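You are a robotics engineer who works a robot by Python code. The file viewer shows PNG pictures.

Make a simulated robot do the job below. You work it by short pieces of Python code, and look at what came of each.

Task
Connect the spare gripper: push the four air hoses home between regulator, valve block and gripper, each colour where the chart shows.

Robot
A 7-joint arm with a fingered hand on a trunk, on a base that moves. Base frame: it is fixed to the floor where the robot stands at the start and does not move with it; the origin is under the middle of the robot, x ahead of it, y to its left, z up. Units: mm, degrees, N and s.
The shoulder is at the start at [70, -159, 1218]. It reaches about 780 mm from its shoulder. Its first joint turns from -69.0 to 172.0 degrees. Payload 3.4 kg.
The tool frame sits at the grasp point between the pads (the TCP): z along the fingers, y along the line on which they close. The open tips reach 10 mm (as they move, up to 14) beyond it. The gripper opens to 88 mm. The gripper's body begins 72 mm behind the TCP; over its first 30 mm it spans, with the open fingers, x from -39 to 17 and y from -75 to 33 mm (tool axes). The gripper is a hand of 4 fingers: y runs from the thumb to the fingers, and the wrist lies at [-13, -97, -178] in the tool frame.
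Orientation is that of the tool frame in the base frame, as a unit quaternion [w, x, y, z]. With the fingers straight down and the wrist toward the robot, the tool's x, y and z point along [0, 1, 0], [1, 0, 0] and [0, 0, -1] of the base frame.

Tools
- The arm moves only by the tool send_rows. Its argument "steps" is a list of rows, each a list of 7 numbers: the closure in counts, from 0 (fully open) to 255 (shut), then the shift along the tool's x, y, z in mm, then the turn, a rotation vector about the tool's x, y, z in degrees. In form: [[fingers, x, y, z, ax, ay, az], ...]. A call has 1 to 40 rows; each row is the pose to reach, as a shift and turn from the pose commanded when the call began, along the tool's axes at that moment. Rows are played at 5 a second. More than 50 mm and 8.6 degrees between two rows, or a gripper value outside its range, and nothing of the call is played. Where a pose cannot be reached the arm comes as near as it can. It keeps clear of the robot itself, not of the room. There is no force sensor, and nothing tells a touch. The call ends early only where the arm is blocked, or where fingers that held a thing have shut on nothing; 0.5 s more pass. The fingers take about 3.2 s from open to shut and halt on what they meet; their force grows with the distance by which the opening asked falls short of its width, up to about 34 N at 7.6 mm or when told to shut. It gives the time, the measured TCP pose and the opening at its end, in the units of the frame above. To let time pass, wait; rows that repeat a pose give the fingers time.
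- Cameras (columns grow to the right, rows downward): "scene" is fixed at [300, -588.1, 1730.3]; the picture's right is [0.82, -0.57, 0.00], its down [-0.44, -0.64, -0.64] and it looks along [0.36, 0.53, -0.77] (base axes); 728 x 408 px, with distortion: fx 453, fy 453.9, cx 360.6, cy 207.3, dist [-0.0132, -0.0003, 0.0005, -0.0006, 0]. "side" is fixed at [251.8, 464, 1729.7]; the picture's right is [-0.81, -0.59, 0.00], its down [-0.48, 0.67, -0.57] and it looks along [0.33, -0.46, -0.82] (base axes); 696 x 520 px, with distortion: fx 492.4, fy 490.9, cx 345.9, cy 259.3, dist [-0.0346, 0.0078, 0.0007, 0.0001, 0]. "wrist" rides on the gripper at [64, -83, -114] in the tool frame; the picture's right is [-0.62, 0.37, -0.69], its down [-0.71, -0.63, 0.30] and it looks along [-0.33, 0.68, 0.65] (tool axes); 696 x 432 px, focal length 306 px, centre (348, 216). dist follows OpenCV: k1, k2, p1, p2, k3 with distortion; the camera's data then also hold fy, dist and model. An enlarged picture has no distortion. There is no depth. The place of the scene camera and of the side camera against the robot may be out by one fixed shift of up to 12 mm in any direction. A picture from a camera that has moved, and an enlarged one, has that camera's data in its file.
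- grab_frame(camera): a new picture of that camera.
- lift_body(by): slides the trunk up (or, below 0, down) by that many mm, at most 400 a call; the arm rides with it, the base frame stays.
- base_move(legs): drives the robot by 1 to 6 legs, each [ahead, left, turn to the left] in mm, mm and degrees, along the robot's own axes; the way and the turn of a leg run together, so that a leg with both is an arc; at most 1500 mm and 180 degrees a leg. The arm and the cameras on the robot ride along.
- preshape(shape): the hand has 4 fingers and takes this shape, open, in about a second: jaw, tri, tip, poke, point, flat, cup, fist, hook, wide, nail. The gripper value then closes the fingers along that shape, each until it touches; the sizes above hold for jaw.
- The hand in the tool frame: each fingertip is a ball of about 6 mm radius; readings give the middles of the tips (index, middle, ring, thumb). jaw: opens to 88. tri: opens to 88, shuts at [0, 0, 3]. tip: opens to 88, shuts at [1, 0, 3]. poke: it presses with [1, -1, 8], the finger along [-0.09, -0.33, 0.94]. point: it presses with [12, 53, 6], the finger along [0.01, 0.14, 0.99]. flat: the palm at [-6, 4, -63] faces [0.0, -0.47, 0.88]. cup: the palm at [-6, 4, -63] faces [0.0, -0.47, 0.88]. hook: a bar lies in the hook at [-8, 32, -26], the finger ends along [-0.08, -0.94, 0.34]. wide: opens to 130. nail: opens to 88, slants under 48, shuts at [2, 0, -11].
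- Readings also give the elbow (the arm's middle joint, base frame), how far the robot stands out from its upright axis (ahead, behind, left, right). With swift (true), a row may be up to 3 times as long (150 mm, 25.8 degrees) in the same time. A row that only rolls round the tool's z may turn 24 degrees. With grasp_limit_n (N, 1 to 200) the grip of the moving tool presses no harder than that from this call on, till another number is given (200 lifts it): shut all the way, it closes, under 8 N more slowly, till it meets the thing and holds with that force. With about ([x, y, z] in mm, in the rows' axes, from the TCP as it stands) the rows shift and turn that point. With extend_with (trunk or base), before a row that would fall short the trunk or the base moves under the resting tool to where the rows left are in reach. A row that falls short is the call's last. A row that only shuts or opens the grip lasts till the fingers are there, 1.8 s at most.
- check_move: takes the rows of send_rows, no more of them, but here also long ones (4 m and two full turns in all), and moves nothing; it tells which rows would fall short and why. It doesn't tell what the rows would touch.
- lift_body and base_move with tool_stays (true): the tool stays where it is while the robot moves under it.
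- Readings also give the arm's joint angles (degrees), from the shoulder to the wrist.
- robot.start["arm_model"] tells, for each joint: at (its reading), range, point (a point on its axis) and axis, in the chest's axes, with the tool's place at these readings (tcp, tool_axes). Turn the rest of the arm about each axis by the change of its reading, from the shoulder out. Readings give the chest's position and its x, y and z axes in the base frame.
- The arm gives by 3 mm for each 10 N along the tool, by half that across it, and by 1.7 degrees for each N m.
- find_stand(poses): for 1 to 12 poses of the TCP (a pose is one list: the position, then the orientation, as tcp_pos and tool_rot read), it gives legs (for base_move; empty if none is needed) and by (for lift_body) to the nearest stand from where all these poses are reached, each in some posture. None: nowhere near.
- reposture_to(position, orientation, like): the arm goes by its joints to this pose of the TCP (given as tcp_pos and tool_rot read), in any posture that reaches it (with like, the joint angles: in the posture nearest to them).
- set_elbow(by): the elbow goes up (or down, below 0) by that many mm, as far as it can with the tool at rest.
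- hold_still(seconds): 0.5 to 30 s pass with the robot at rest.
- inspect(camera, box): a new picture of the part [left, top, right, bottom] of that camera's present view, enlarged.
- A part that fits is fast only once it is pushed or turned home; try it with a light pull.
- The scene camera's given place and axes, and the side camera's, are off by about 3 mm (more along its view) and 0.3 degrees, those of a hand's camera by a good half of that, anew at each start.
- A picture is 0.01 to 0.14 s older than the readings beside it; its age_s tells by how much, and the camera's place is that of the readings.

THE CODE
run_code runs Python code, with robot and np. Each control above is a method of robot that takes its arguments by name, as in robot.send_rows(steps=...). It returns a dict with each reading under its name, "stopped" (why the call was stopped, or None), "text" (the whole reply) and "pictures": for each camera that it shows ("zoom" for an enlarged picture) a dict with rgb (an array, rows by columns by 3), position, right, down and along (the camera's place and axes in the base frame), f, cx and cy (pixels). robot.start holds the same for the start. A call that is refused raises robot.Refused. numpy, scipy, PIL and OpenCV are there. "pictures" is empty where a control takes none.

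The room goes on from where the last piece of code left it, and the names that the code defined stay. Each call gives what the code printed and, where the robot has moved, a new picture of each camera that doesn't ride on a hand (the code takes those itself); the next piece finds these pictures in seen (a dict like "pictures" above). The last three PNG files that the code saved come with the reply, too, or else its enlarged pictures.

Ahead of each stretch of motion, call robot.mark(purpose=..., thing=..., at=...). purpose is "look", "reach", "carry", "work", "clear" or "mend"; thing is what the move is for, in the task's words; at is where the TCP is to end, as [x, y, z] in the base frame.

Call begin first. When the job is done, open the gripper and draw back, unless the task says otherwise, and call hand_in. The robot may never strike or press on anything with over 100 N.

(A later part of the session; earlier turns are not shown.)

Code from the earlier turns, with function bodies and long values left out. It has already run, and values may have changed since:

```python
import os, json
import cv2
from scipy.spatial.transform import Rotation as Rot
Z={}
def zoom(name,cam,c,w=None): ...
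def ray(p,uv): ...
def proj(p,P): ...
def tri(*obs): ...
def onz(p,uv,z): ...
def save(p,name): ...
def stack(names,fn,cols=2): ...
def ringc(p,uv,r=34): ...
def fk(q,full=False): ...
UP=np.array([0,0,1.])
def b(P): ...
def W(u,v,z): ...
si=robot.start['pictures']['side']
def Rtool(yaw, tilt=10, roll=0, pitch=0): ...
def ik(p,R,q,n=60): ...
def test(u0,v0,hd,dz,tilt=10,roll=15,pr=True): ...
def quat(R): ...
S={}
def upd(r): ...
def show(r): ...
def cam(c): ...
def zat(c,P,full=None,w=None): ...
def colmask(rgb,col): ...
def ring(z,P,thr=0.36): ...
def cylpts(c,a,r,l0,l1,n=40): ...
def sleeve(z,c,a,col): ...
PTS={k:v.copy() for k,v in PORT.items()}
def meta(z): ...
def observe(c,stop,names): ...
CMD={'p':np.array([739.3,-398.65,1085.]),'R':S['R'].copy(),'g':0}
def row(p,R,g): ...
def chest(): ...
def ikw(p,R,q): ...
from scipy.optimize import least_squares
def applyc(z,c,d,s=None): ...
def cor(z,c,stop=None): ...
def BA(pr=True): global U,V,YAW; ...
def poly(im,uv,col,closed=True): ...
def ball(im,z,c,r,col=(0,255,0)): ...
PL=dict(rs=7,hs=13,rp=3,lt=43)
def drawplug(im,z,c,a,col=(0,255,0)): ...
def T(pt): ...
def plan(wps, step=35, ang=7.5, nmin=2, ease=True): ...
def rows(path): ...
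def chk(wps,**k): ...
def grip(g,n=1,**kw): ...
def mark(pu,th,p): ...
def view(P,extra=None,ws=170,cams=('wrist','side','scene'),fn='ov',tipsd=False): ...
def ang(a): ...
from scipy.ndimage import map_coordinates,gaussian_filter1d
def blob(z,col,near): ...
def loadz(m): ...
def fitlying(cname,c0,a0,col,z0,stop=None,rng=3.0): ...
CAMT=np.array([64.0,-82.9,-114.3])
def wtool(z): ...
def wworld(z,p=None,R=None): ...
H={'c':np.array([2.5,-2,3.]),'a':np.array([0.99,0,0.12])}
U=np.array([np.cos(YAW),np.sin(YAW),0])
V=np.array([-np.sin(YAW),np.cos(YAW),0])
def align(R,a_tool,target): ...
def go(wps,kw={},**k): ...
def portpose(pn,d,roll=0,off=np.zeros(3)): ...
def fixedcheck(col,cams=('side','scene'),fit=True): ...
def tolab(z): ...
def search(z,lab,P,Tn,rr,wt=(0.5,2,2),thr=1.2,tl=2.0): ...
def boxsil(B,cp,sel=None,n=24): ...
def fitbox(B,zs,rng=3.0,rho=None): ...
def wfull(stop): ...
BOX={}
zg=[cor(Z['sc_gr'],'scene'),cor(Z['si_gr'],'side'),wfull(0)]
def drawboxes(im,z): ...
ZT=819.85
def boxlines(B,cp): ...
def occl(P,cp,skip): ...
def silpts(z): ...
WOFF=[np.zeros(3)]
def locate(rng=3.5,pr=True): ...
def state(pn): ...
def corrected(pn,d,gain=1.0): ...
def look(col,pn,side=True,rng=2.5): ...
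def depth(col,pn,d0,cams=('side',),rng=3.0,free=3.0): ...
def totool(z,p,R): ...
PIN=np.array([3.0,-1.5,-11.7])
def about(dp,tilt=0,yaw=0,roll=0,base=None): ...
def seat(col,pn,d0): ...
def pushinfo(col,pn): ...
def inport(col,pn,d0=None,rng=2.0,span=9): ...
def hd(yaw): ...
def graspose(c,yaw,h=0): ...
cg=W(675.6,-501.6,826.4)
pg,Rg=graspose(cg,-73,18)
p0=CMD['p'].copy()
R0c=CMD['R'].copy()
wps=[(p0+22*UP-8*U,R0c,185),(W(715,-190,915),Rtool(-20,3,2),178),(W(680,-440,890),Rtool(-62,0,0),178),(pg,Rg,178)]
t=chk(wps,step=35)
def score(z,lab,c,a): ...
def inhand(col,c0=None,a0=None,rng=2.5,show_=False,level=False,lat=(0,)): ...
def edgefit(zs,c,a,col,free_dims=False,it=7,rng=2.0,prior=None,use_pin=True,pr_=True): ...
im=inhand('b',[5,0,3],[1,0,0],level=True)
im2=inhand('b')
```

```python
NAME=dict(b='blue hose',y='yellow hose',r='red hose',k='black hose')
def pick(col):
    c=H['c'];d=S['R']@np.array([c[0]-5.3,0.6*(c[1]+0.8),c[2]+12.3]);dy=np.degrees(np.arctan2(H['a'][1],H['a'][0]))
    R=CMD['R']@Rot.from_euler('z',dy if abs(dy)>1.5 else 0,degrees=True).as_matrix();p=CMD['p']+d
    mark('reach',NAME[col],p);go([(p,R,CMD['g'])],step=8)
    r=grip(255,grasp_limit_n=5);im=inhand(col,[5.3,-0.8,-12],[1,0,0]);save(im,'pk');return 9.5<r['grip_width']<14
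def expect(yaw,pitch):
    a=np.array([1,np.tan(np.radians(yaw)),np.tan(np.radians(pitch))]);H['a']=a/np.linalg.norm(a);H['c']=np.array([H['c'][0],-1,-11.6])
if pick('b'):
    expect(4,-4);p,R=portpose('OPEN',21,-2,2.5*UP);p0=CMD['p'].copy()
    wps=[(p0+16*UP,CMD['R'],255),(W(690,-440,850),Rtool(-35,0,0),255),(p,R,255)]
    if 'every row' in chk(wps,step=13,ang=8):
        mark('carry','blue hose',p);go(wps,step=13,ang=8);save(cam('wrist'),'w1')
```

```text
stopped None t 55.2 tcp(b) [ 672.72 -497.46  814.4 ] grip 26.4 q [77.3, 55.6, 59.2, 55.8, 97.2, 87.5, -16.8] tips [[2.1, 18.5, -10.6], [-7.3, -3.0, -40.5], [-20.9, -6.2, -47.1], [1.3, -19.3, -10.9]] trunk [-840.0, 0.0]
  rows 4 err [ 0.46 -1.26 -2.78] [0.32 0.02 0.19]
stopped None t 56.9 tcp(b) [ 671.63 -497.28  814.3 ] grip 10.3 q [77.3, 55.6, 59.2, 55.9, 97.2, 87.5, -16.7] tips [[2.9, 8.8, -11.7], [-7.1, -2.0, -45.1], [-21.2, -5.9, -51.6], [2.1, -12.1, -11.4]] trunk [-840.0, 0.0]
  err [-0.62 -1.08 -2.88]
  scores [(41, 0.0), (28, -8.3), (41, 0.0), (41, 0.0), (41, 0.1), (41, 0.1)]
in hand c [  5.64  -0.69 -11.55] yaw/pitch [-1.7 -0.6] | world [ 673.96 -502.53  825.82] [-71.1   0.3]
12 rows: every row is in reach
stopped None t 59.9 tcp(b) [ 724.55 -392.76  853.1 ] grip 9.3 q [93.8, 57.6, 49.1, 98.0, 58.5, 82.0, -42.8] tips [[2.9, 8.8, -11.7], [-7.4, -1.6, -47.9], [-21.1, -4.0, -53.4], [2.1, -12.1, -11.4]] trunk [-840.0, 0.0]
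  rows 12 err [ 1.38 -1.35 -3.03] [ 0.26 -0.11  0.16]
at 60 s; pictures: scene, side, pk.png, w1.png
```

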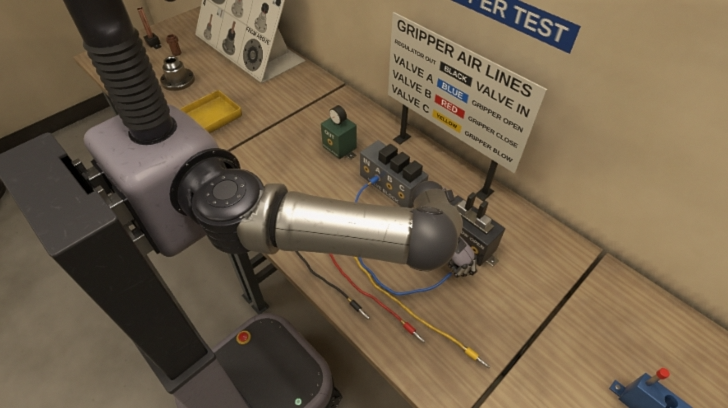

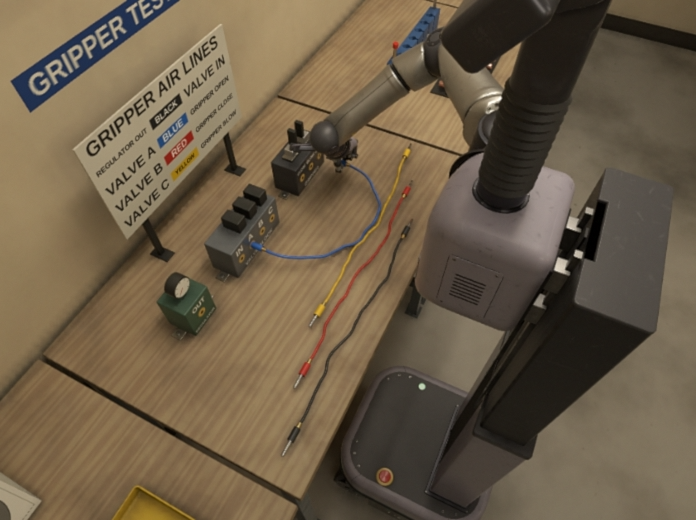

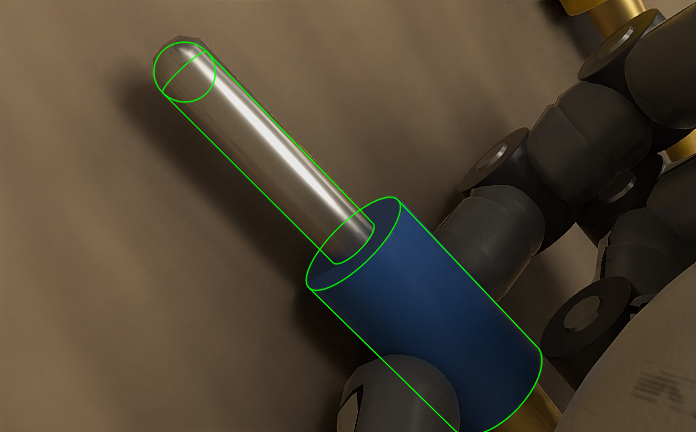

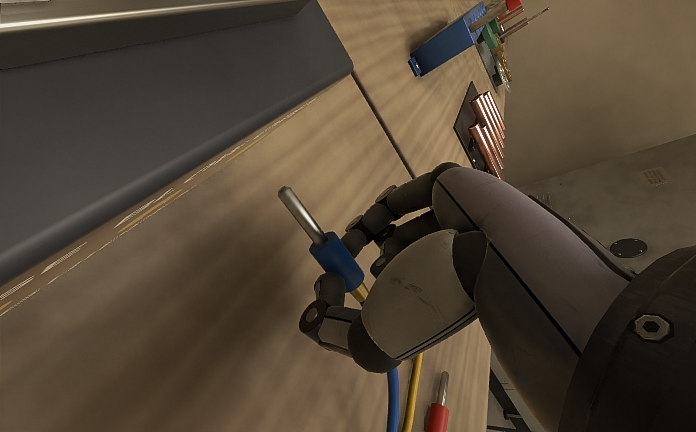

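```python
WOFF[0]=W(-0.3,0.7,-0.6)
BOX['plate']=fitbox([814,843,-391,-300,ZT+90,ZT+97,1.0],zg,rho=1)
i1=inhand('b',lat=(-5,0,5));i2=locate();c,a=state('OPEN')
ims=[i1,i2]
for cn in('side','scene'):
    z=cor(zat(cn,c+12*a,w=70),cn);im=z['rgb'].copy();drawplug(im,z,c,a);ims.append(im);Z[cn]=z
stack(ims,'ov');stack([drawboxes(z['rgb'].copy(),z) for z in zg[:2]],'bx')
zoom('tmp','wrist',(215,160),200);z=wworld(Z['tmp'],S['pl'],S['Rl']);im=z['rgb'].copy()
th=np.linspace(0,2*np.pi,40)
for pn in('OPEN','BLOW','CLOSE'):poly(im,proj(z,PTS[pn]+10.5*(np.outer(np.cos(th),V)+np.outer(np.sin(th),UP)))+[8,12],(0,255,0))
save(im,'rg')
```

```text
[ 813.76  845.68 -394.   -299.75  909.85  913.93    1.  ] size [31.92 94.25  4.08] mid v -346.8773582302682 [42, 66, 81] 0.48
  scores [(57, -0.0), (57, -0.0), (57, -0.0), (54, 0.6), (56, 0.2), (57, -0.0), (57, 0.0), (41, 4.0)]
in hand c [  5.51  -0.51 -11.65] yaw/pitch [ 1.3 -7.5] | world [ 730.79 -391.48  864.31] [3.  3.6]
locate: shift [-0.8  -1.81 -0.67] sd [0.55 1.63 0.59] rot [-0.04 -0.14 -0.17] n 88 90 med px 0.31
OPEN tip-port [-20.41  -0.71   1.69] shoulder-port [-50.31  -2.18  -0.25] yaw/pitch [2.8 3.7]
at 60 s; pictures: ov.png, bx.png, rg.png
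```

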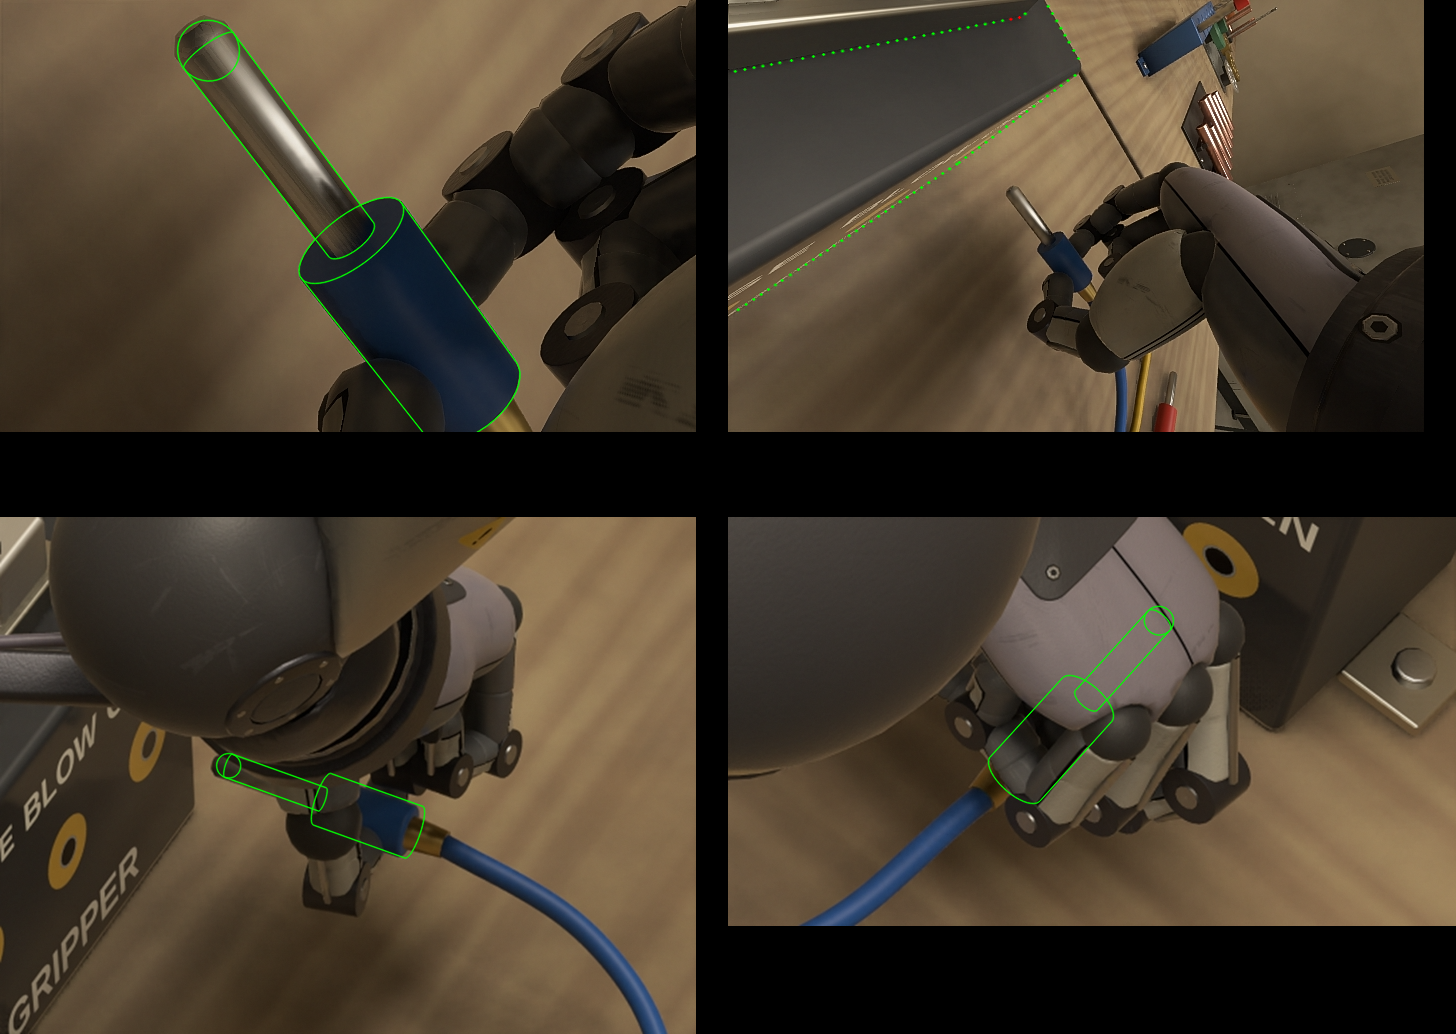

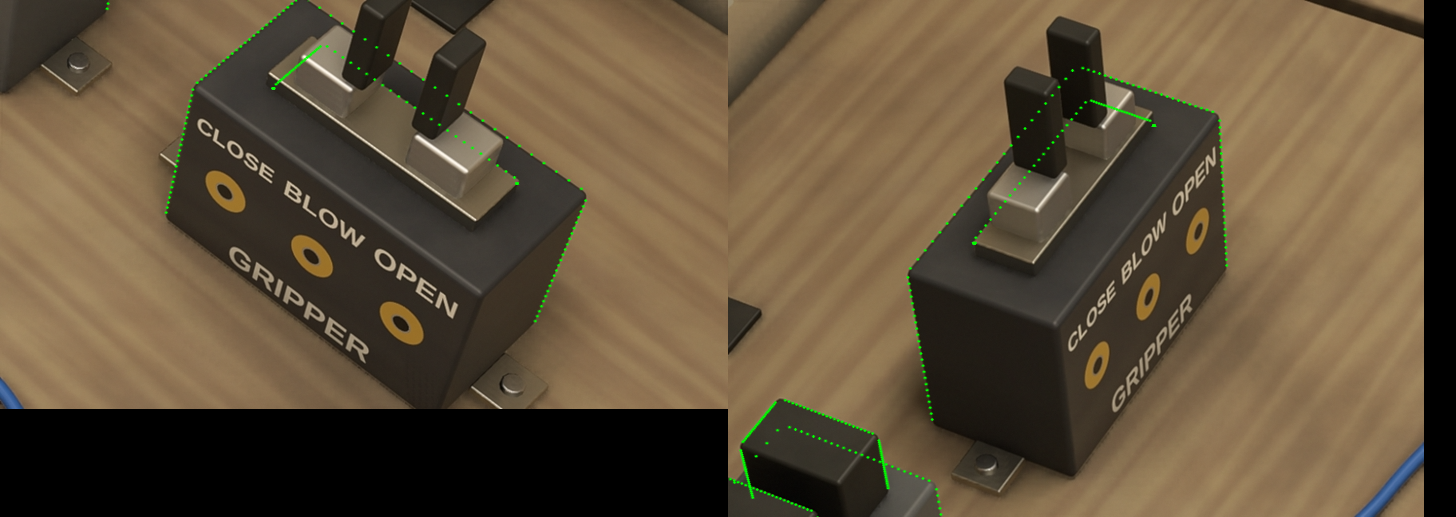

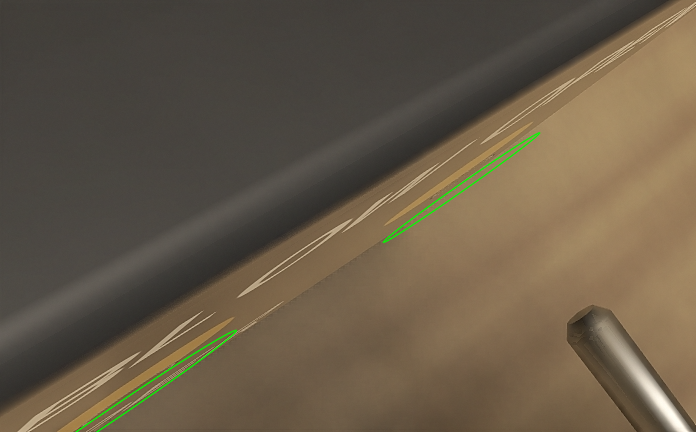

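```python
s_,i_=zg[0],zg[1]
for n,a_,b_ in[('plate FL',(269,73),(306,262)),('plate FR',(477,220),(424,111)),('jawL FL',(302,56),(306,210)),('jawR FL',(414,137),(375,126)),('jawR FR',(466,174),(404,92)),('finger R top FR',(464,64),(370,30))]:
    X,e=tri((s_,a_),(i_,b_));print(n,b(X),round(e[0],2))
print(b(onz(s_,(518,179),917)),b(onz(i_,(247,241),917)))
def sideshift(col,c,a,cn='side',rng=2.5):
    z=cor(zat(cn,c,w=70),cn);lab=tolab(z);m=cv2.GaussianBlur(colmask(z['rgb'],col).astype(np.float32),(0,0),1)
    w=z['position']-c;w=w-(w@a)*a;w/=np.linalg.norm(w);s=np.cross(a,w);ls=np.linspace(-11,11,14);t=np.radians(np.r_[np.linspace(95,140,6),-np.linspace(95,140,6)]);t2=np.radians(np.linspace(-70,70,9))
    P=np.vstack([c+np.outer(ls,a)+6.9*s,c+np.outer(ls,a)-6.9*s,c-12.9*a+6.9*(np.outer(np.cos(t),w)+np.outer(np.sin(t),s)),c-13*a+4.2*(np.outer(np.cos(t2),w)+np.outer(np.sin(t2),s))])
    Tn=np.vstack([np.tile(a,(28,1)),np.outer(-np.sin(t),w)+np.outer(np.cos(t),s),np.outer(-np.sin(t2),w)+np.outer(np.cos(t2),s)])
    x=np.zeros(2);B=np.array([z['right'],z['down']])
    for k in range(5):
        ok,q,n=search(z,lab,P+x@B,Tn,max(rng*0.6**k,0.5),(0.3,1,1) if col!='k' else(1,2,2),1.2)
        m1=map_coordinates(m,(q+3*n).T[::-1],order=1);m2=map_coordinates(m,(q-3*n).T[::-1],order=1);ok&=np.abs(m1-m2)>0.6
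        sol=least_squares(lambda x:np.r_[((proj(z,P+x@B)-q)*n).sum(1)[ok],x/2],x,loss='soft_l1',f_scale=0.5);x=sol.x
    im=z['rgb'].copy();drawplug(im,z,c+x@B,a)
    for uv in q[ok]:cv2.circle(im,tuple(np.round(uv*16).astype(int)),14,(255,255,255),-1,cv2.LINE_AA,4)
    print(cn,'shift',b(x@B),'n',ok.sum());return im,x@B
im,d=sideshift('b',c,a);im2,d2=sideshift('b',PTS['A']-13*U,U);stack([im,im2],'ov')
```

```text
plate FL [ 814.88 -296.33  917.61] 0.05
plate FR [ 815.47 -395.53  917.4 ] 0.14
jawL FL [ 818.61 -306.61  934.56] 0.46
jawR FL [ 817.52 -360.91  935.08] 0.54
jawR FR [ 817.52 -384.82  934.49] 0.27
finger R top FR [ 821.66 -367.83  978.76] 1.45
[ 843.05 -394.66  917.  ] [ 842.31 -296.75  917.  ]
side shift [1.21 0.55 0.03] n 31
side shift [-0.18  0.26 -0.22] n 46
at 60 s; pictures: ov.png
```

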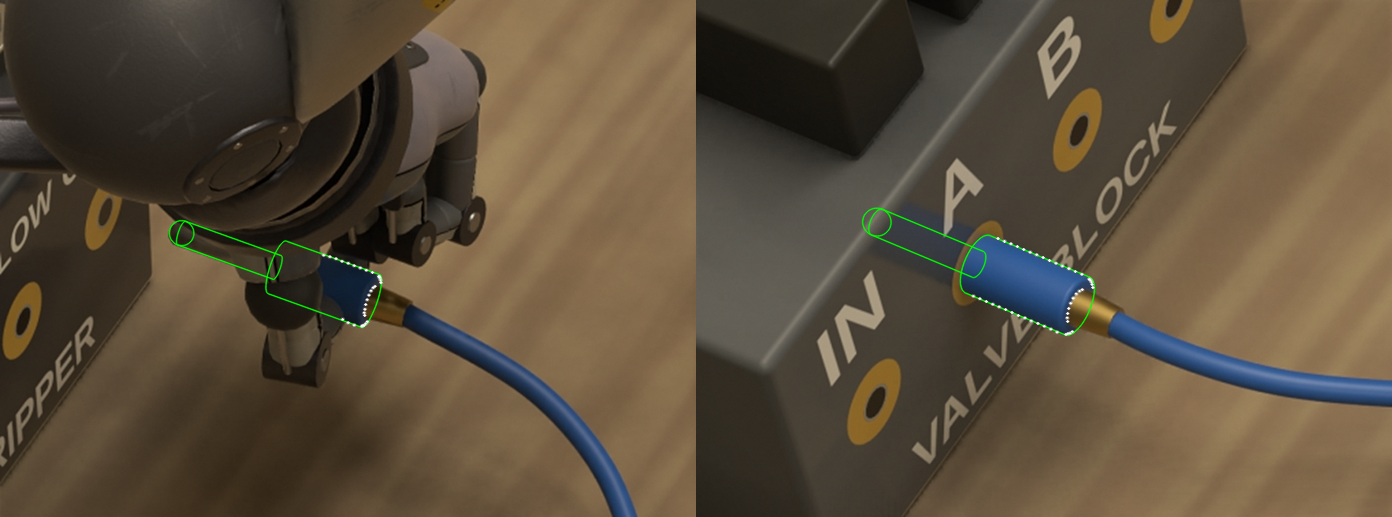

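```python
BOX['plate']=np.array([814.75,842.75,-395.5,-295.5,ZT+90,ZT+98,0.7])
for nm,sg in(('L',1),('R',-1)):
    v=sorted([-345.5+sg*15,-345.5+sg*39.5]);BOX['jaw'+nm]=np.array([816.75,840.75,v[0],v[1],ZT+98,ZT+116,1.5])
    v=sorted([-345.5+sg*13,-345.5+sg*23]);BOX['fin'+nm]=fitbox([819.75,837.75,v[0],v[1],ZT+116,ZT+160,1.0],zg,rho=1,rng=2)
def locate(rng=3.5,pr=True,extra=None):
    w=cam('wrist');lab=tolab(w);p0=(S['p']+w['position']-S['R']@CAMT)/2;R0_=S['R'];x=np.r_[WOFF[0],0,0,0]
    cpt=wtool(w)['position']
    def pose(x):
        R=Rot.from_rotvec(x[3:],degrees=True).as_matrix()@R0_;return p0+x[:3]+(R0_-R)@cpt,R
    for k in range(6):
        z=wworld(w,*pose(x));P,Tn=silpts(z);ok,q,n=search(z,lab,P,Tn,max(rng*0.6**k,0.5));sg=np.maximum(2,1.0*306/((P-z['position'])@z['along']))
        def res(x):
            e=(((proj(wworld(w,*pose(x)),P)-q)*n).sum(1)/sg)[ok];e=np.sign(e)*.4*np.sqrt(2*(np.sqrt(1+(e/.4)**2)-1))
            return np.r_[e,(x[:3]-WOFF[0])/1.0,x[3:]/0.15,extra(*pose(x)) if extra else []]
        sol=least_squares(res,x);x=sol.x
    p,R=pose(x);z=wworld(w,p,R);im=w['rgb'].copy()
    for uv,o in zip(proj(z,P),ok):cv2.circle(im,tuple(np.round(uv*16).astype(int)),14,(0,255,0) if o else(255,0,0),-1,cv2.LINE_AA,4)
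    J=sol.jac;C=np.linalg.inv(J.T@J)[:3,:3];M=np.array([U,V,UP])
    if pr:print('locate: shift',b(x[:3]),'sd',np.sqrt(np.diag(M@C@M.T)),'rot',b(x[3:]),'n',ok.sum(),len(ok),'med px',np.median(np.abs(((proj(z,P)-q)*n).sum(1))).round(2),np.array(extra(p,R)) if extra else '')
    S['pl'],S['Rl']=p,R;return im
def look(col,pn,lat=(-5,0,5),rng=2.5):
    i1=inhand(col,lat=lat,rng=rng);i2=locate();c,a=state(pn);i3,d=sideshift(col,c,a);zs_=cor(Z['tmp'],'side');uv=proj(zs_,c+d);ppm=zs_['f']/((c-zs_['position'])@zs_['along'])
    if np.linalg.norm(d)>1e-3:
        i2=locate(extra=lambda p,R:(proj(zs_,p+R@H['c'])-uv)/ppm/0.4);state(pn)
    stack([i1,i2,i3],'ov')
look('b','OPEN',lat=(0,))
zoom('tmp','wrist',(215,160),200);print(proj(wworld(Z['tmp'],S['pl'],S['Rl']),PTS['OPEN']))
```

```text
[ 819.01  838.29 -334.14 -323.7   935.85  979.8     1.  ] size [19.28 10.44 43.95] mid v -328.91888509754267 [45, 96, 96] 0.28
[ 819.1   838.3  -367.27 -356.83  935.85  979.56    1.  ] size [19.2  10.43 43.71] mid v -362.0513377326969 [96, 89, 96] 0.25
  scores [(54, -0.0), (54, -0.1), (54, -0.0), (54, -0.0), (54, -0.0), (54, 0.0)]
in hand c [  6.    -1.12 -12.4 ] yaw/pitch [ 0.9 -8. ] | world [ 731.28 -390.82  865.02] [3.4 4. ]
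locate: shift [-0.51  0.46  0.53] sd [0.31 0.83 0.42] rot [-0.01  0.01 -0.14] n 91 97 med px 0.48 
OPEN tip-port [-19.87   2.56   3.94] shoulder-port [-49.75   0.86   1.84] yaw/pitch [3.3 4. ]
side shift [-0.32 -0.37  0.13] n 31
locate: shift [-0.5   0.01  0.38] sd [0.3  0.59 0.41] rot [-0.03  0.02 -0.12] n 90 95 med px 0.49 [-0.63  0.01]
OPEN tip-port [-19.84   2.08   3.8 ] shoulder-port [-49.72   0.37   1.71] yaw/pitch [3.3 4. ]
[460.1  172.55]
at 60 s; pictures: ov.png
```

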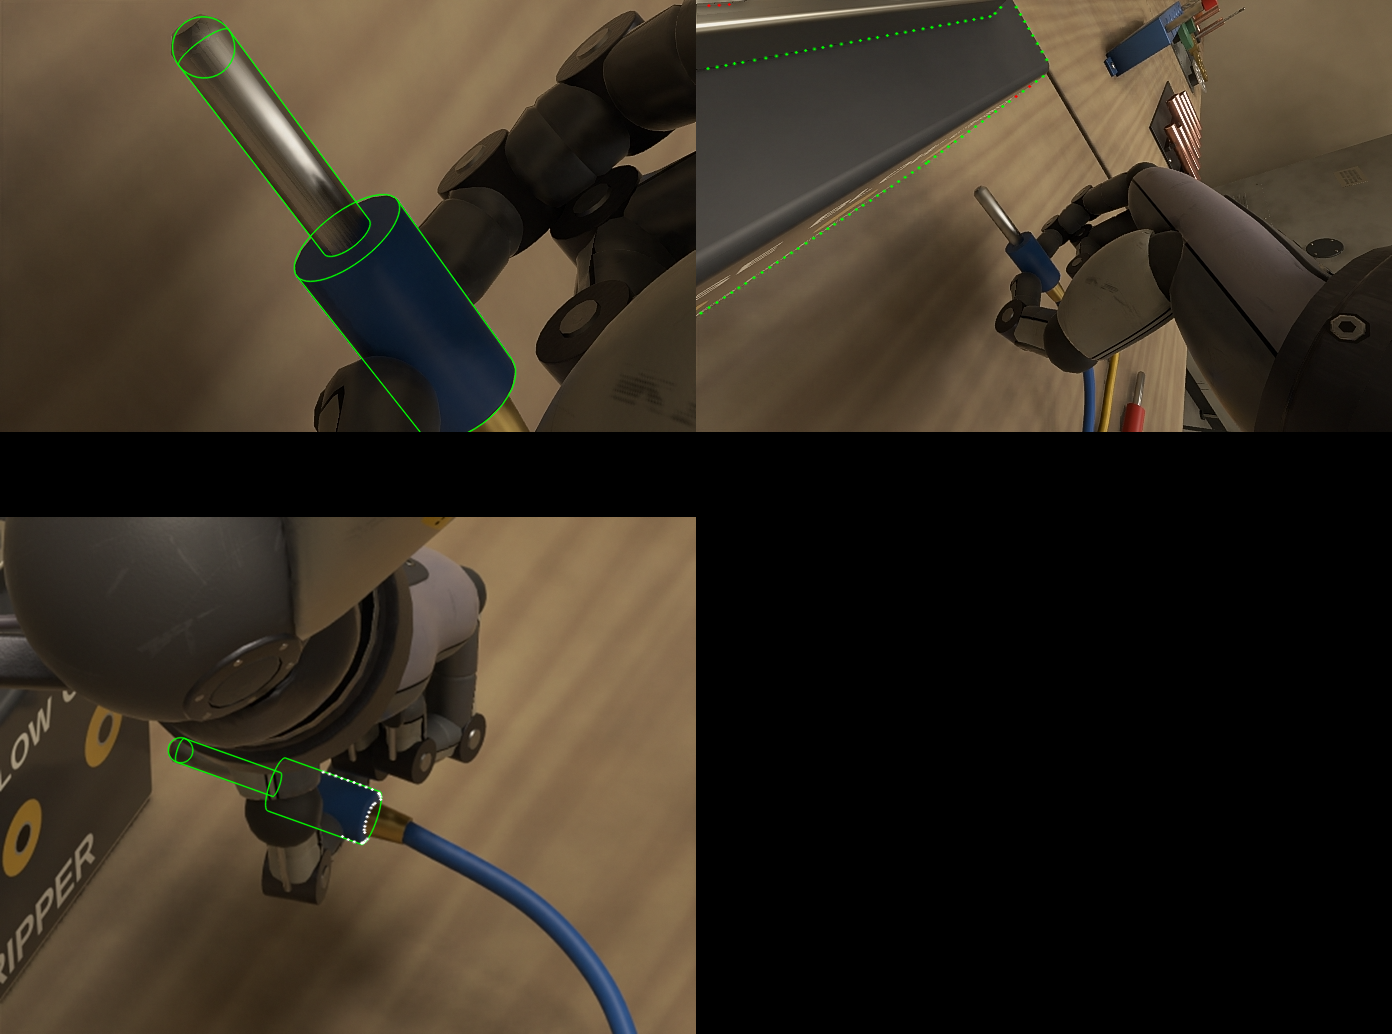

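```python
p,R=corrected('OPEN',6,0.65);p+=W(0,0.3,0.0)
mark('carry','blue hose',p)
go([(p,R,255)],step=6)
look('b','OPEN',lat=(0,))
```

```text
stopped None t 61.3 tcp(b) [ 737.05 -393.23  849.  ] grip 9.3 q [92.4, 53.7, 50.2, 91.8, 63.0, 82.5, -45.4] tips [[2.9, 8.8, -11.7], [-7.4, -1.6, -47.9], [-21.1, -4.0, -53.4], [3.7, -13.6, -12.3]] trunk [-840.0, 0.0]
  rows 4 err [ 0.79 -1.88 -5.59] [-0.01 -0.2   0.53]
  scores [(53, 0.0), (28, -8.0), (53, -0.0), (53, 0.0), (53, 0.0), (35, 7.5)]
in hand c [  5.63  -0.28 -11.39] yaw/pitch [ 5.4 -7.7] | world [ 743.9  -392.32  859.67] [-2.9  1.4]
locate: shift [-0.26  0.51  0.5 ] sd [0.16 0.6  0.33] rot [-0.02 -0.   -0.13] n 122 136 med px 0.4 
OPEN tip-port [-7.3  -3.74 -2.32] shoulder-port [-37.25  -2.18  -3.05] yaw/pitch [-3.   1.4]
side shift [0.75 0.21 0.1 ] n 32
locate: shift [-0.3   0.82  0.63] sd [0.16 0.49 0.31] rot [-0.03 -0.05 -0.09] n 126 137 med px 0.49 [1.36 0.62]
OPEN tip-port [-7.19 -3.44 -2.2 ] shoulder-port [-37.14  -1.9   -2.95] yaw/pitch [-2.9  1.4]
at 62 s; pictures: scene, side, ov.png
```

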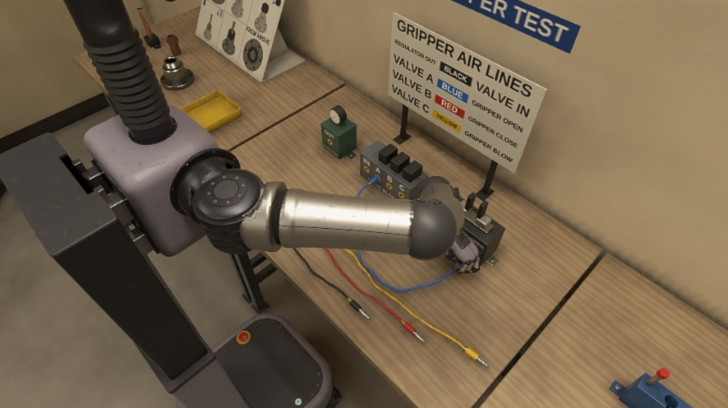

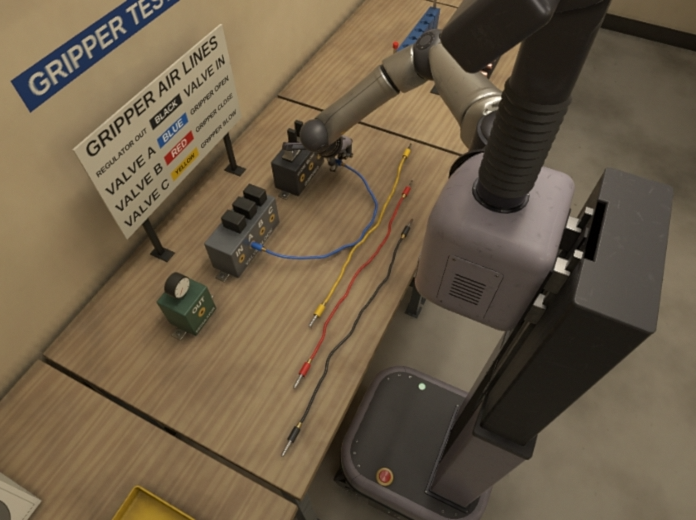

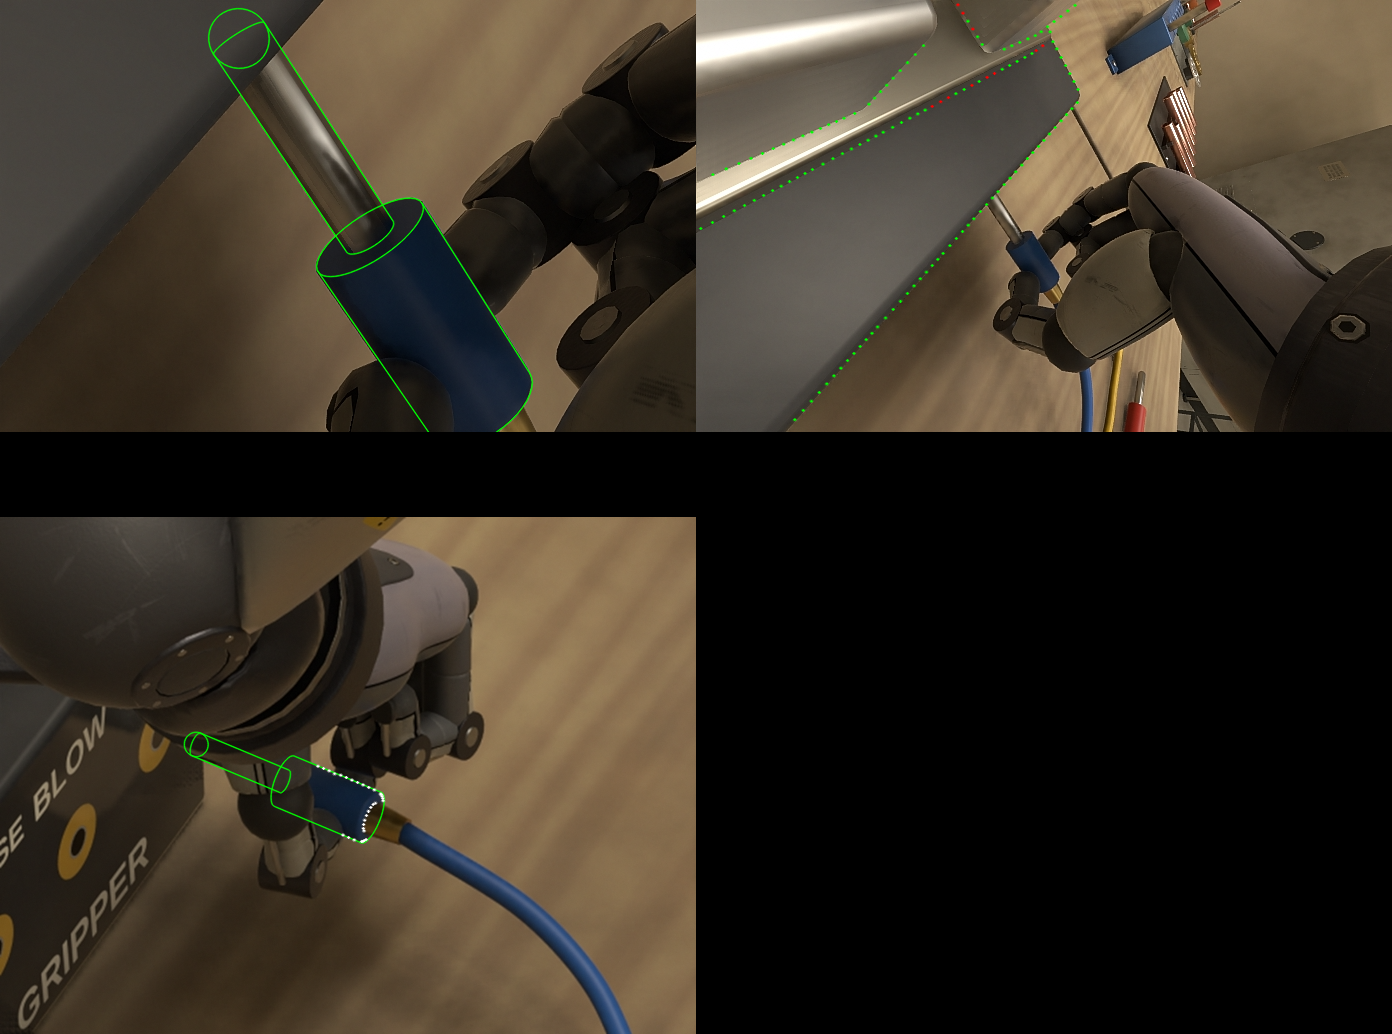

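```python
def sidezoom(pn):
    c=S['pl']+S['Rl']@H['c'];a=S['Rl']@H['a']
    z=cor(zat('side',c+22*a,w=40),'side');raw=np.clip(z['rgb'].astype(float)*1.7,0,255).astype(np.uint8);im=raw.copy();drawplug(im,z,c,a);poly(im,proj(z,np.array([PTS[pn],PTS[pn]-70*U])),(255,0,0),False)
    stack([raw,im],'sz')
sidezoom('OPEN')
i1=inhand('b',[6.1,-1.1,-12.4],rng=1.0);state('OPEN');save(i1,'ov')
```

```text
scores [(52, 0.0), (25, -6.4), (51, -0.0), (51, 0.0), (51, -0.0), (36, 5.8)]
in hand c [  5.59  -0.2  -11.33] yaw/pitch [ 5.3 -7.7] | world [ 743.86 -392.41  859.61] [-2.7  1.4]
OPEN tip-port [-7.23 -3.42 -2.27] shoulder-port [-37.18  -1.95  -3.02] yaw/pitch [-2.8  1.4]
at 62 s; pictures: sz.png, ov.png
```

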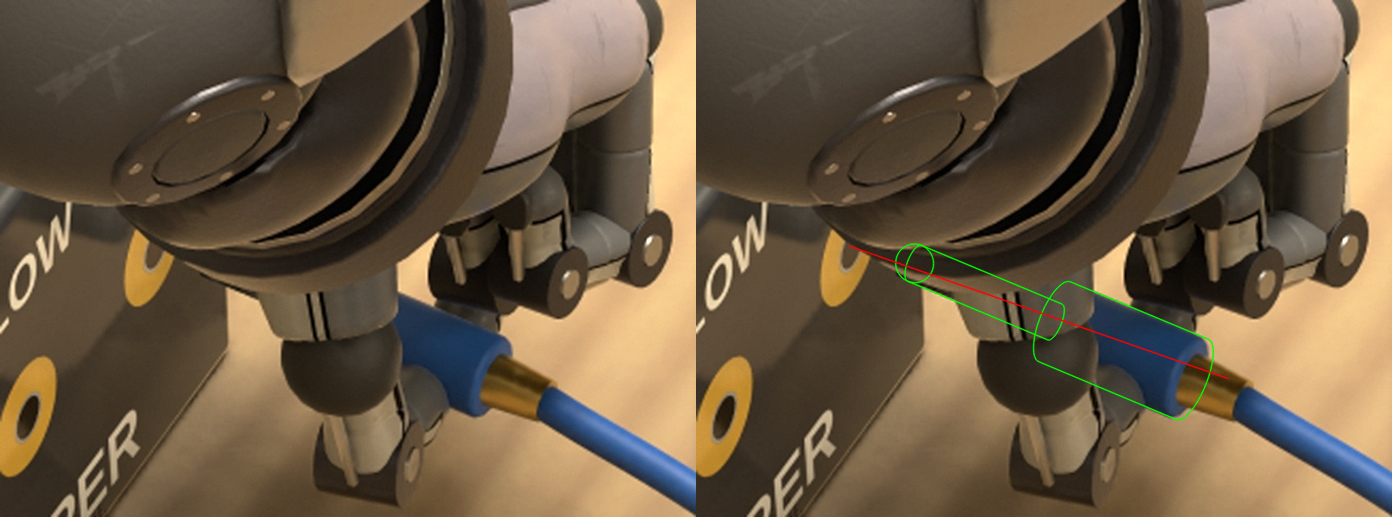

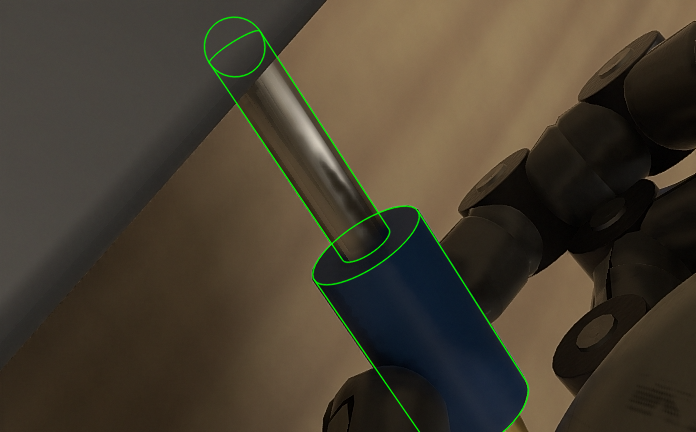

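```python
p0=CMD['p']+W(0,2.9,1.7);R=CMD['R']
mark('work','blue hose',p0+16*U)
go([(p0+3*U,R,255),(p0+8*U,R,255),(p0+16.5*U-0.7*V,R,255)],step=4)
pushinfo('b','OPEN');sidezoom('OPEN')
```

```text
stopped None t 63.3 tcp(b) [ 753.03 -389.2   852.1 ] grip 9.3 q [92.0, 51.0, 51.0, 87.9, 64.8, 82.1, -47.1] tips [[2.9, 8.8, -11.7], [-7.4, -1.6, -47.9], [-21.1, -4.0, -53.4], [3.7, -13.6, -12.3]] trunk [-840.0, 0.0]
  rows 6 err [ 0.27 -0.06 -4.19] [-0.01 -0.2   0.53]
locate: shift [-0.67 -0.63  0.24] sd [0.17 0.26 0.34] rot [-0.03  0.02 -0.  ] n 128 128 med px 0.73 
pinch-port [-36.85   1.92  -0.48] lag [-0.32 -0.58 -3.24] chest [ 283.66  -40.73 1216.  ]
  fit n [25] med px 0.48 [0.06 0.  ]
c in hand [ 3.19  2.11 -8.51]
OPEN tip-port [ 5.85 -0.15  1.11] shoulder-port [-23.95  -1.29  -2.14] yaw/pitch [2.2 6.2]
at 63 s; pictures: scene, side, ov.png, sz.png
```

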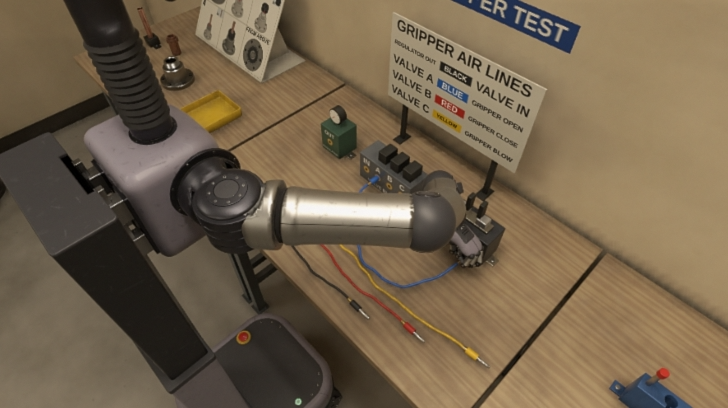

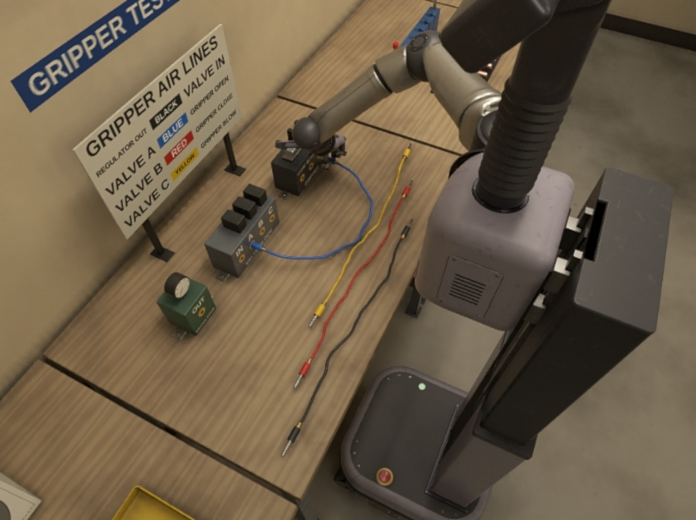

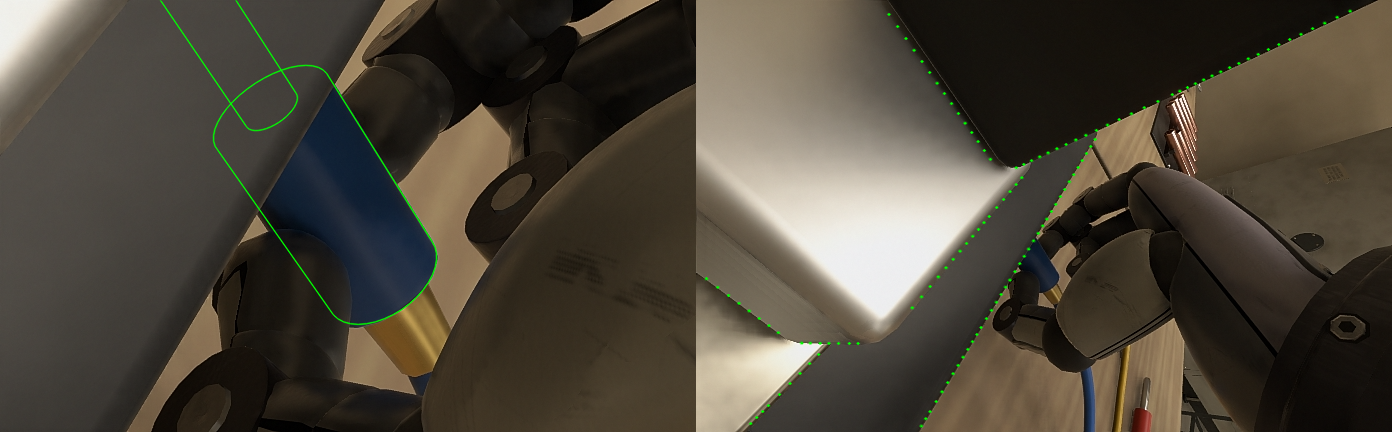

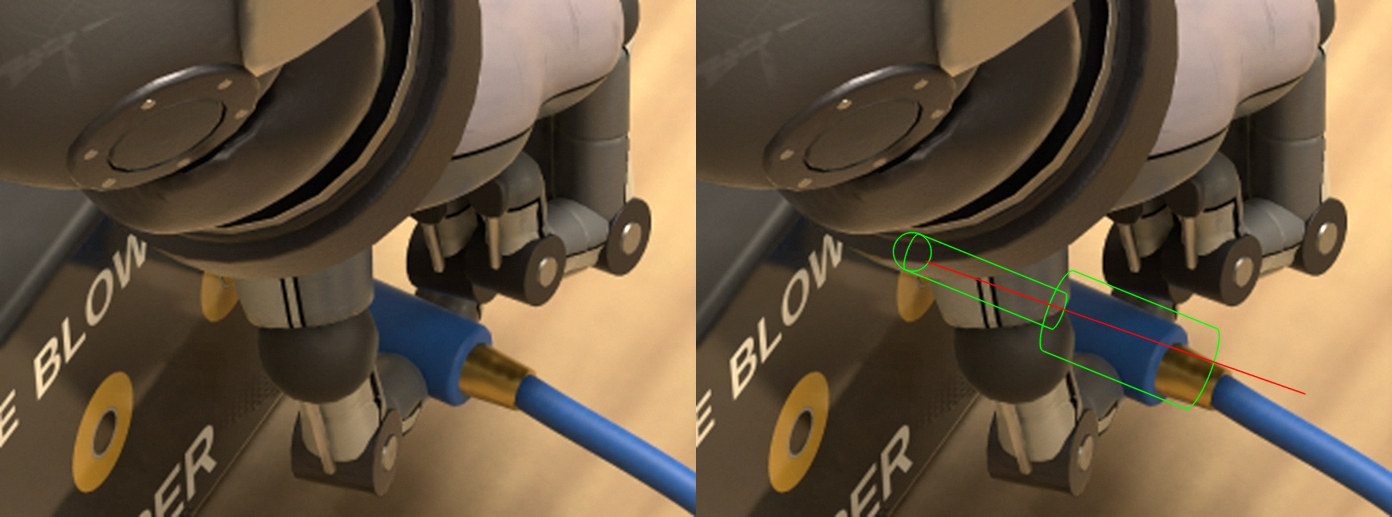

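```python
def slide(col,pn,cy=-1.0,cz=-12.0,span=12):
    # sleeve's rear edge along the axis, with the sleeve's height in the pinch taken as known
    Rl,pl=S['Rl'],S['pl'];a0=Rl.T@U;c0=np.array([H['c'][0],cy,cz]);c0=c0+(c0[0]-3)*np.array([0,a0[1],a0[2]])
    z=wtool(zat('wrist',T(c0-5*a0),w=160));m=colmask(z['rgb'],col).astype(np.float32)
    w=z['position']-c0;w-=(w@a0)*a0;w/=np.linalg.norm(w);s=np.cross(a0,w);th=np.radians(np.linspace(-75,75,31));arc=6.8*(np.outer(np.cos(th),w)+np.outer(np.sin(th),s))
    ts=np.arange(-span,span+.01,0.25)
    def cov(l):
        uv=proj(z,c0+a0*l+arc);return map_coordinates(m,[uv[:,1],uv[:,0]],order=1).mean()
    sc_=[np.mean([cov(t-13+e)-cov(t-13-e) for e in(0.4,0.8,1.5,2.5)]) for t in ts];c=c0+a0*ts[int(np.argmax(sc_))]
    print('  rear edge score',round(max(sc_),2),'c',c)
    if max(sc_)>0.25:H.update(c=c,a=a0)
    im=z['rgb'].copy();drawplug(im,z,H['c'],a0);return im
def pushinfo(col,pn):
    i2=locate();print('pinch-port',b(S['pl']+S['Rl']@PIN-PTS[pn]),'lag',b(S['pl']-CMD['p']))
    i1=slide(col,pn);c,a=state(pn);i3,d=sideshift(col,c,a,rng=3.5)
    los=c-np.array(si['position']);cs=c+d;cs=cs+los*((PTS[pn][2]-0.5-cs[2])/los[2]);print('  side: gap',round((PTS[pn]-cs)@U-13,2),'v off',round((cs-PTS[pn])@V,2))
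    stack([i1,i2,i3],'ov')
H['c']=np.array([6,-1,-12.]);pushinfo('b','OPEN')
p1,R1=about(W(14,-1.2,0),8,0)
mark('work','blue hose',p1+14*U)
grip(255,grasp_limit_n=20);pushinfo('b','OPEN');os.replace('ov.png','ov0.png')
```

```text
locate: shift [-0.68 -0.63  0.24] sd [0.17 0.26 0.34] rot [-0.03  0.02 -0.01] n 128 128 med px 0.76 
pinch-port [-36.86   1.92  -0.48] lag [-0.33 -0.58 -3.25]
  rear edge score 0.68 c [  6.    -0.87 -12.34]
OPEN tip-port [ 9.22  1.43 -0.17] shoulder-port [-20.78   1.43  -0.17] yaw/pitch [0. 0.]
side shift [ 0.38  1.43 -0.78] n 31
  side: gap 20.63 v off 3.28
stopped None t 64.1 tcp(b) [ 751.96 -389.53  853.4 ] grip 7.4 q [92.0, 51.0, 51.0, 87.9, 64.8, 82.1, -47.0] tips [[3.6, 7.5, -11.1], [-6.8, -2.4, -48.8], [-21.1, -4.0, -55.7], [3.3, -12.1, -12.5]] trunk [-840.0, 0.0]
  err [-0.8  -0.39 -2.89]
locate: shift [ 0.18 -0.51 -0.63] sd [0.17 0.26 0.34] rot [-0.01  0.    0.03] n 128 128 med px 1.13 
pinch-port [-37.25   1.33  -0.6 ] lag [-0.72 -1.16 -3.37]
  rear edge score 0.74 c [  6.    -0.88 -12.34]
OPEN tip-port [ 8.82  0.84 -0.29] shoulder-port [-21.18   0.84  -0.29] yaw/pitch [ 0. -0.]
side shift [ 0.77  0.56 -0.12] n 31
  side: gap 20.36 v off 1.32
at 64 s; pictures: scene, side, ov0.png
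```

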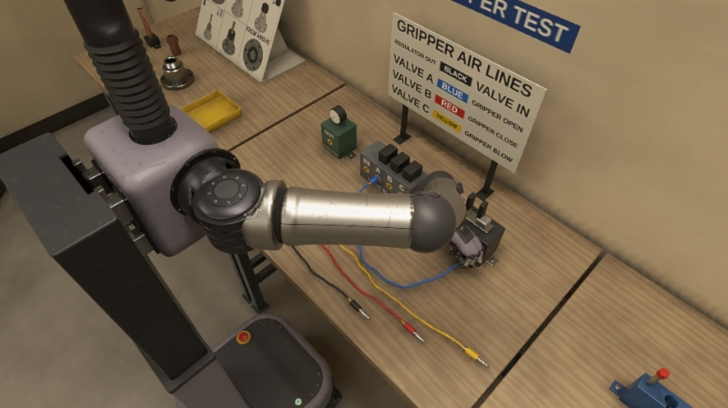

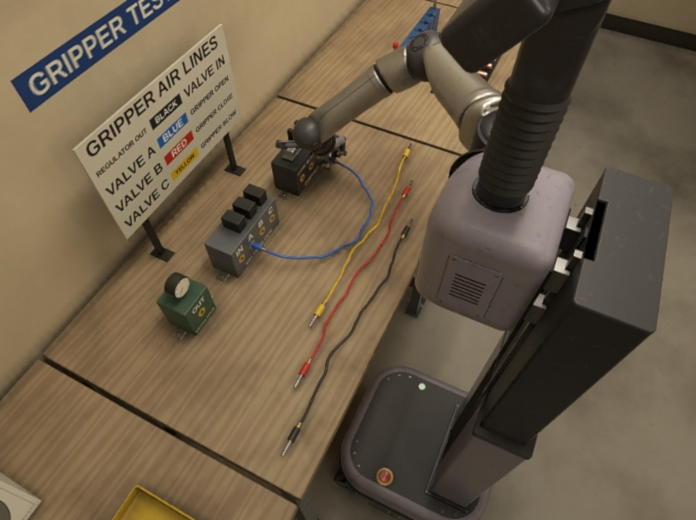

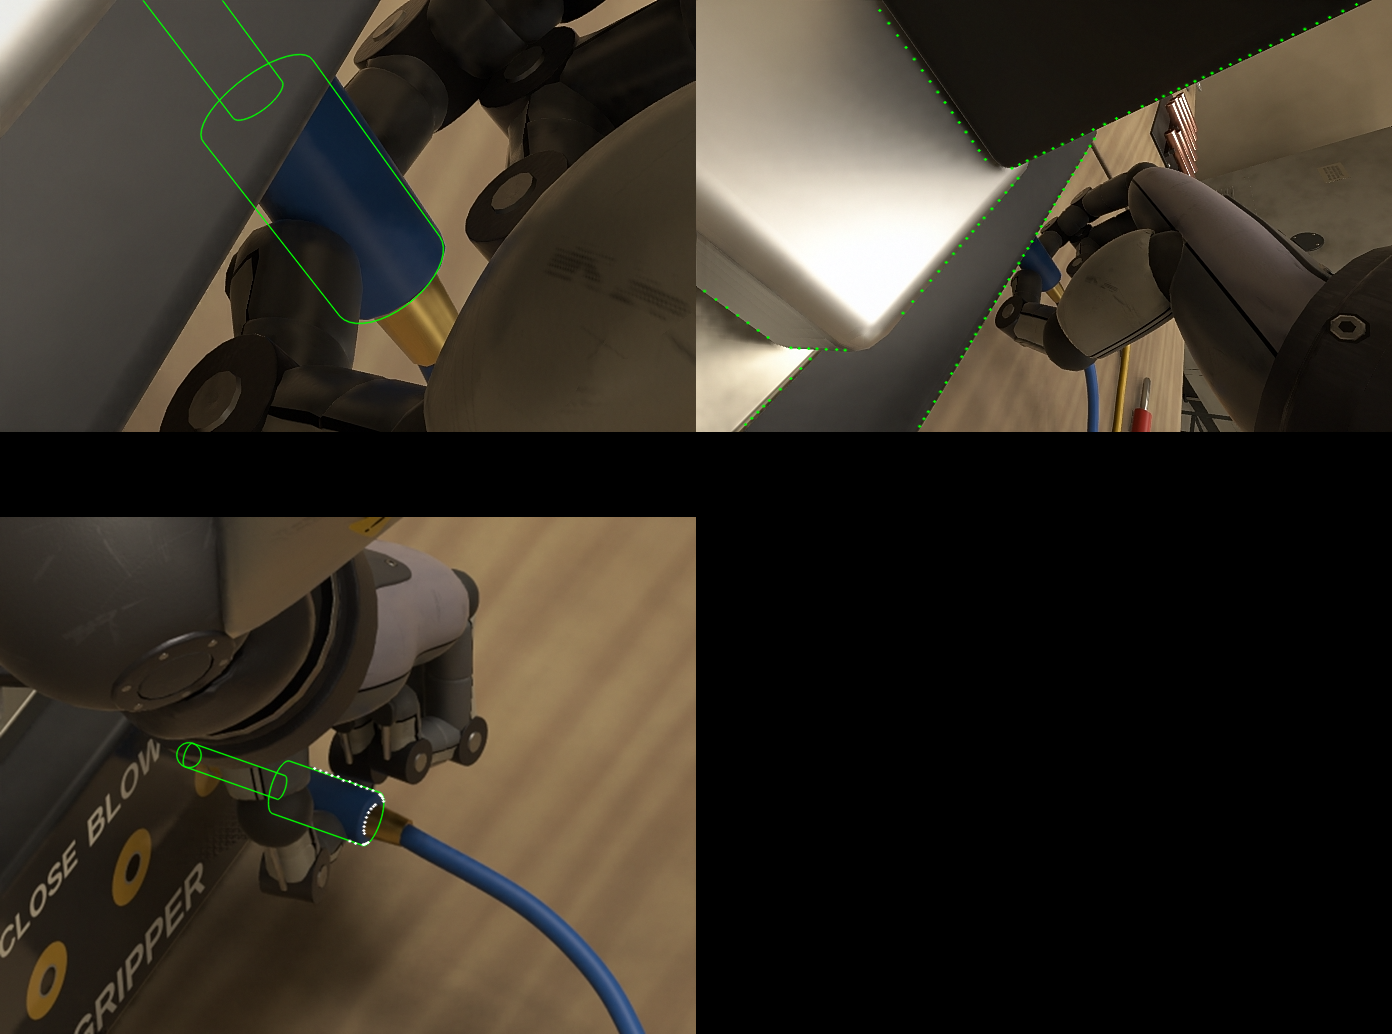

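```python
p1,R1=about(W(16,-1.2,0.3),8,0)
go([(p1,R1,255)],step=4,ang=4)
pushinfo('b','OPEN')
```

```text
stopped None t 65.9 tcp(b) [ 766.   -391.06  851.9 ] grip 7.1 q [92.0, 52.4, 50.7, 89.4, 59.6, 78.1, -40.8] tips [[3.6, 7.5, -11.1], [-6.8, -2.4, -48.8], [-21.1, -4.0, -55.7], [1.8, -11.6, -11.8]] trunk [-840.0, 0.0]
  rows 6 err [-4.36 -0.72 -4.2 ] [0.36 0.18 0.19]
locate: shift [-0.22 -1.34 -0.26] sd [0.14 0.19 0.23] rot [-0.05  0.01 -0.01] n 150 150 med px 0.74 
pinch-port [-24.95  -1.06  -1.04] lag [-4.51 -2.26 -4.1 ]
  rear edge score 0.79 c [  4.    -0.97 -11.98]
OPEN tip-port [19.06 -1.55 -0.72] shoulder-port [-10.94  -1.55  -0.72] yaw/pitch [ 0. -0.]
side shift [ 0.07  0.23 -0.12] n 30
  side: gap 11.05 v off -1.0
at 66 s; pictures: scene, side, ov.png
```

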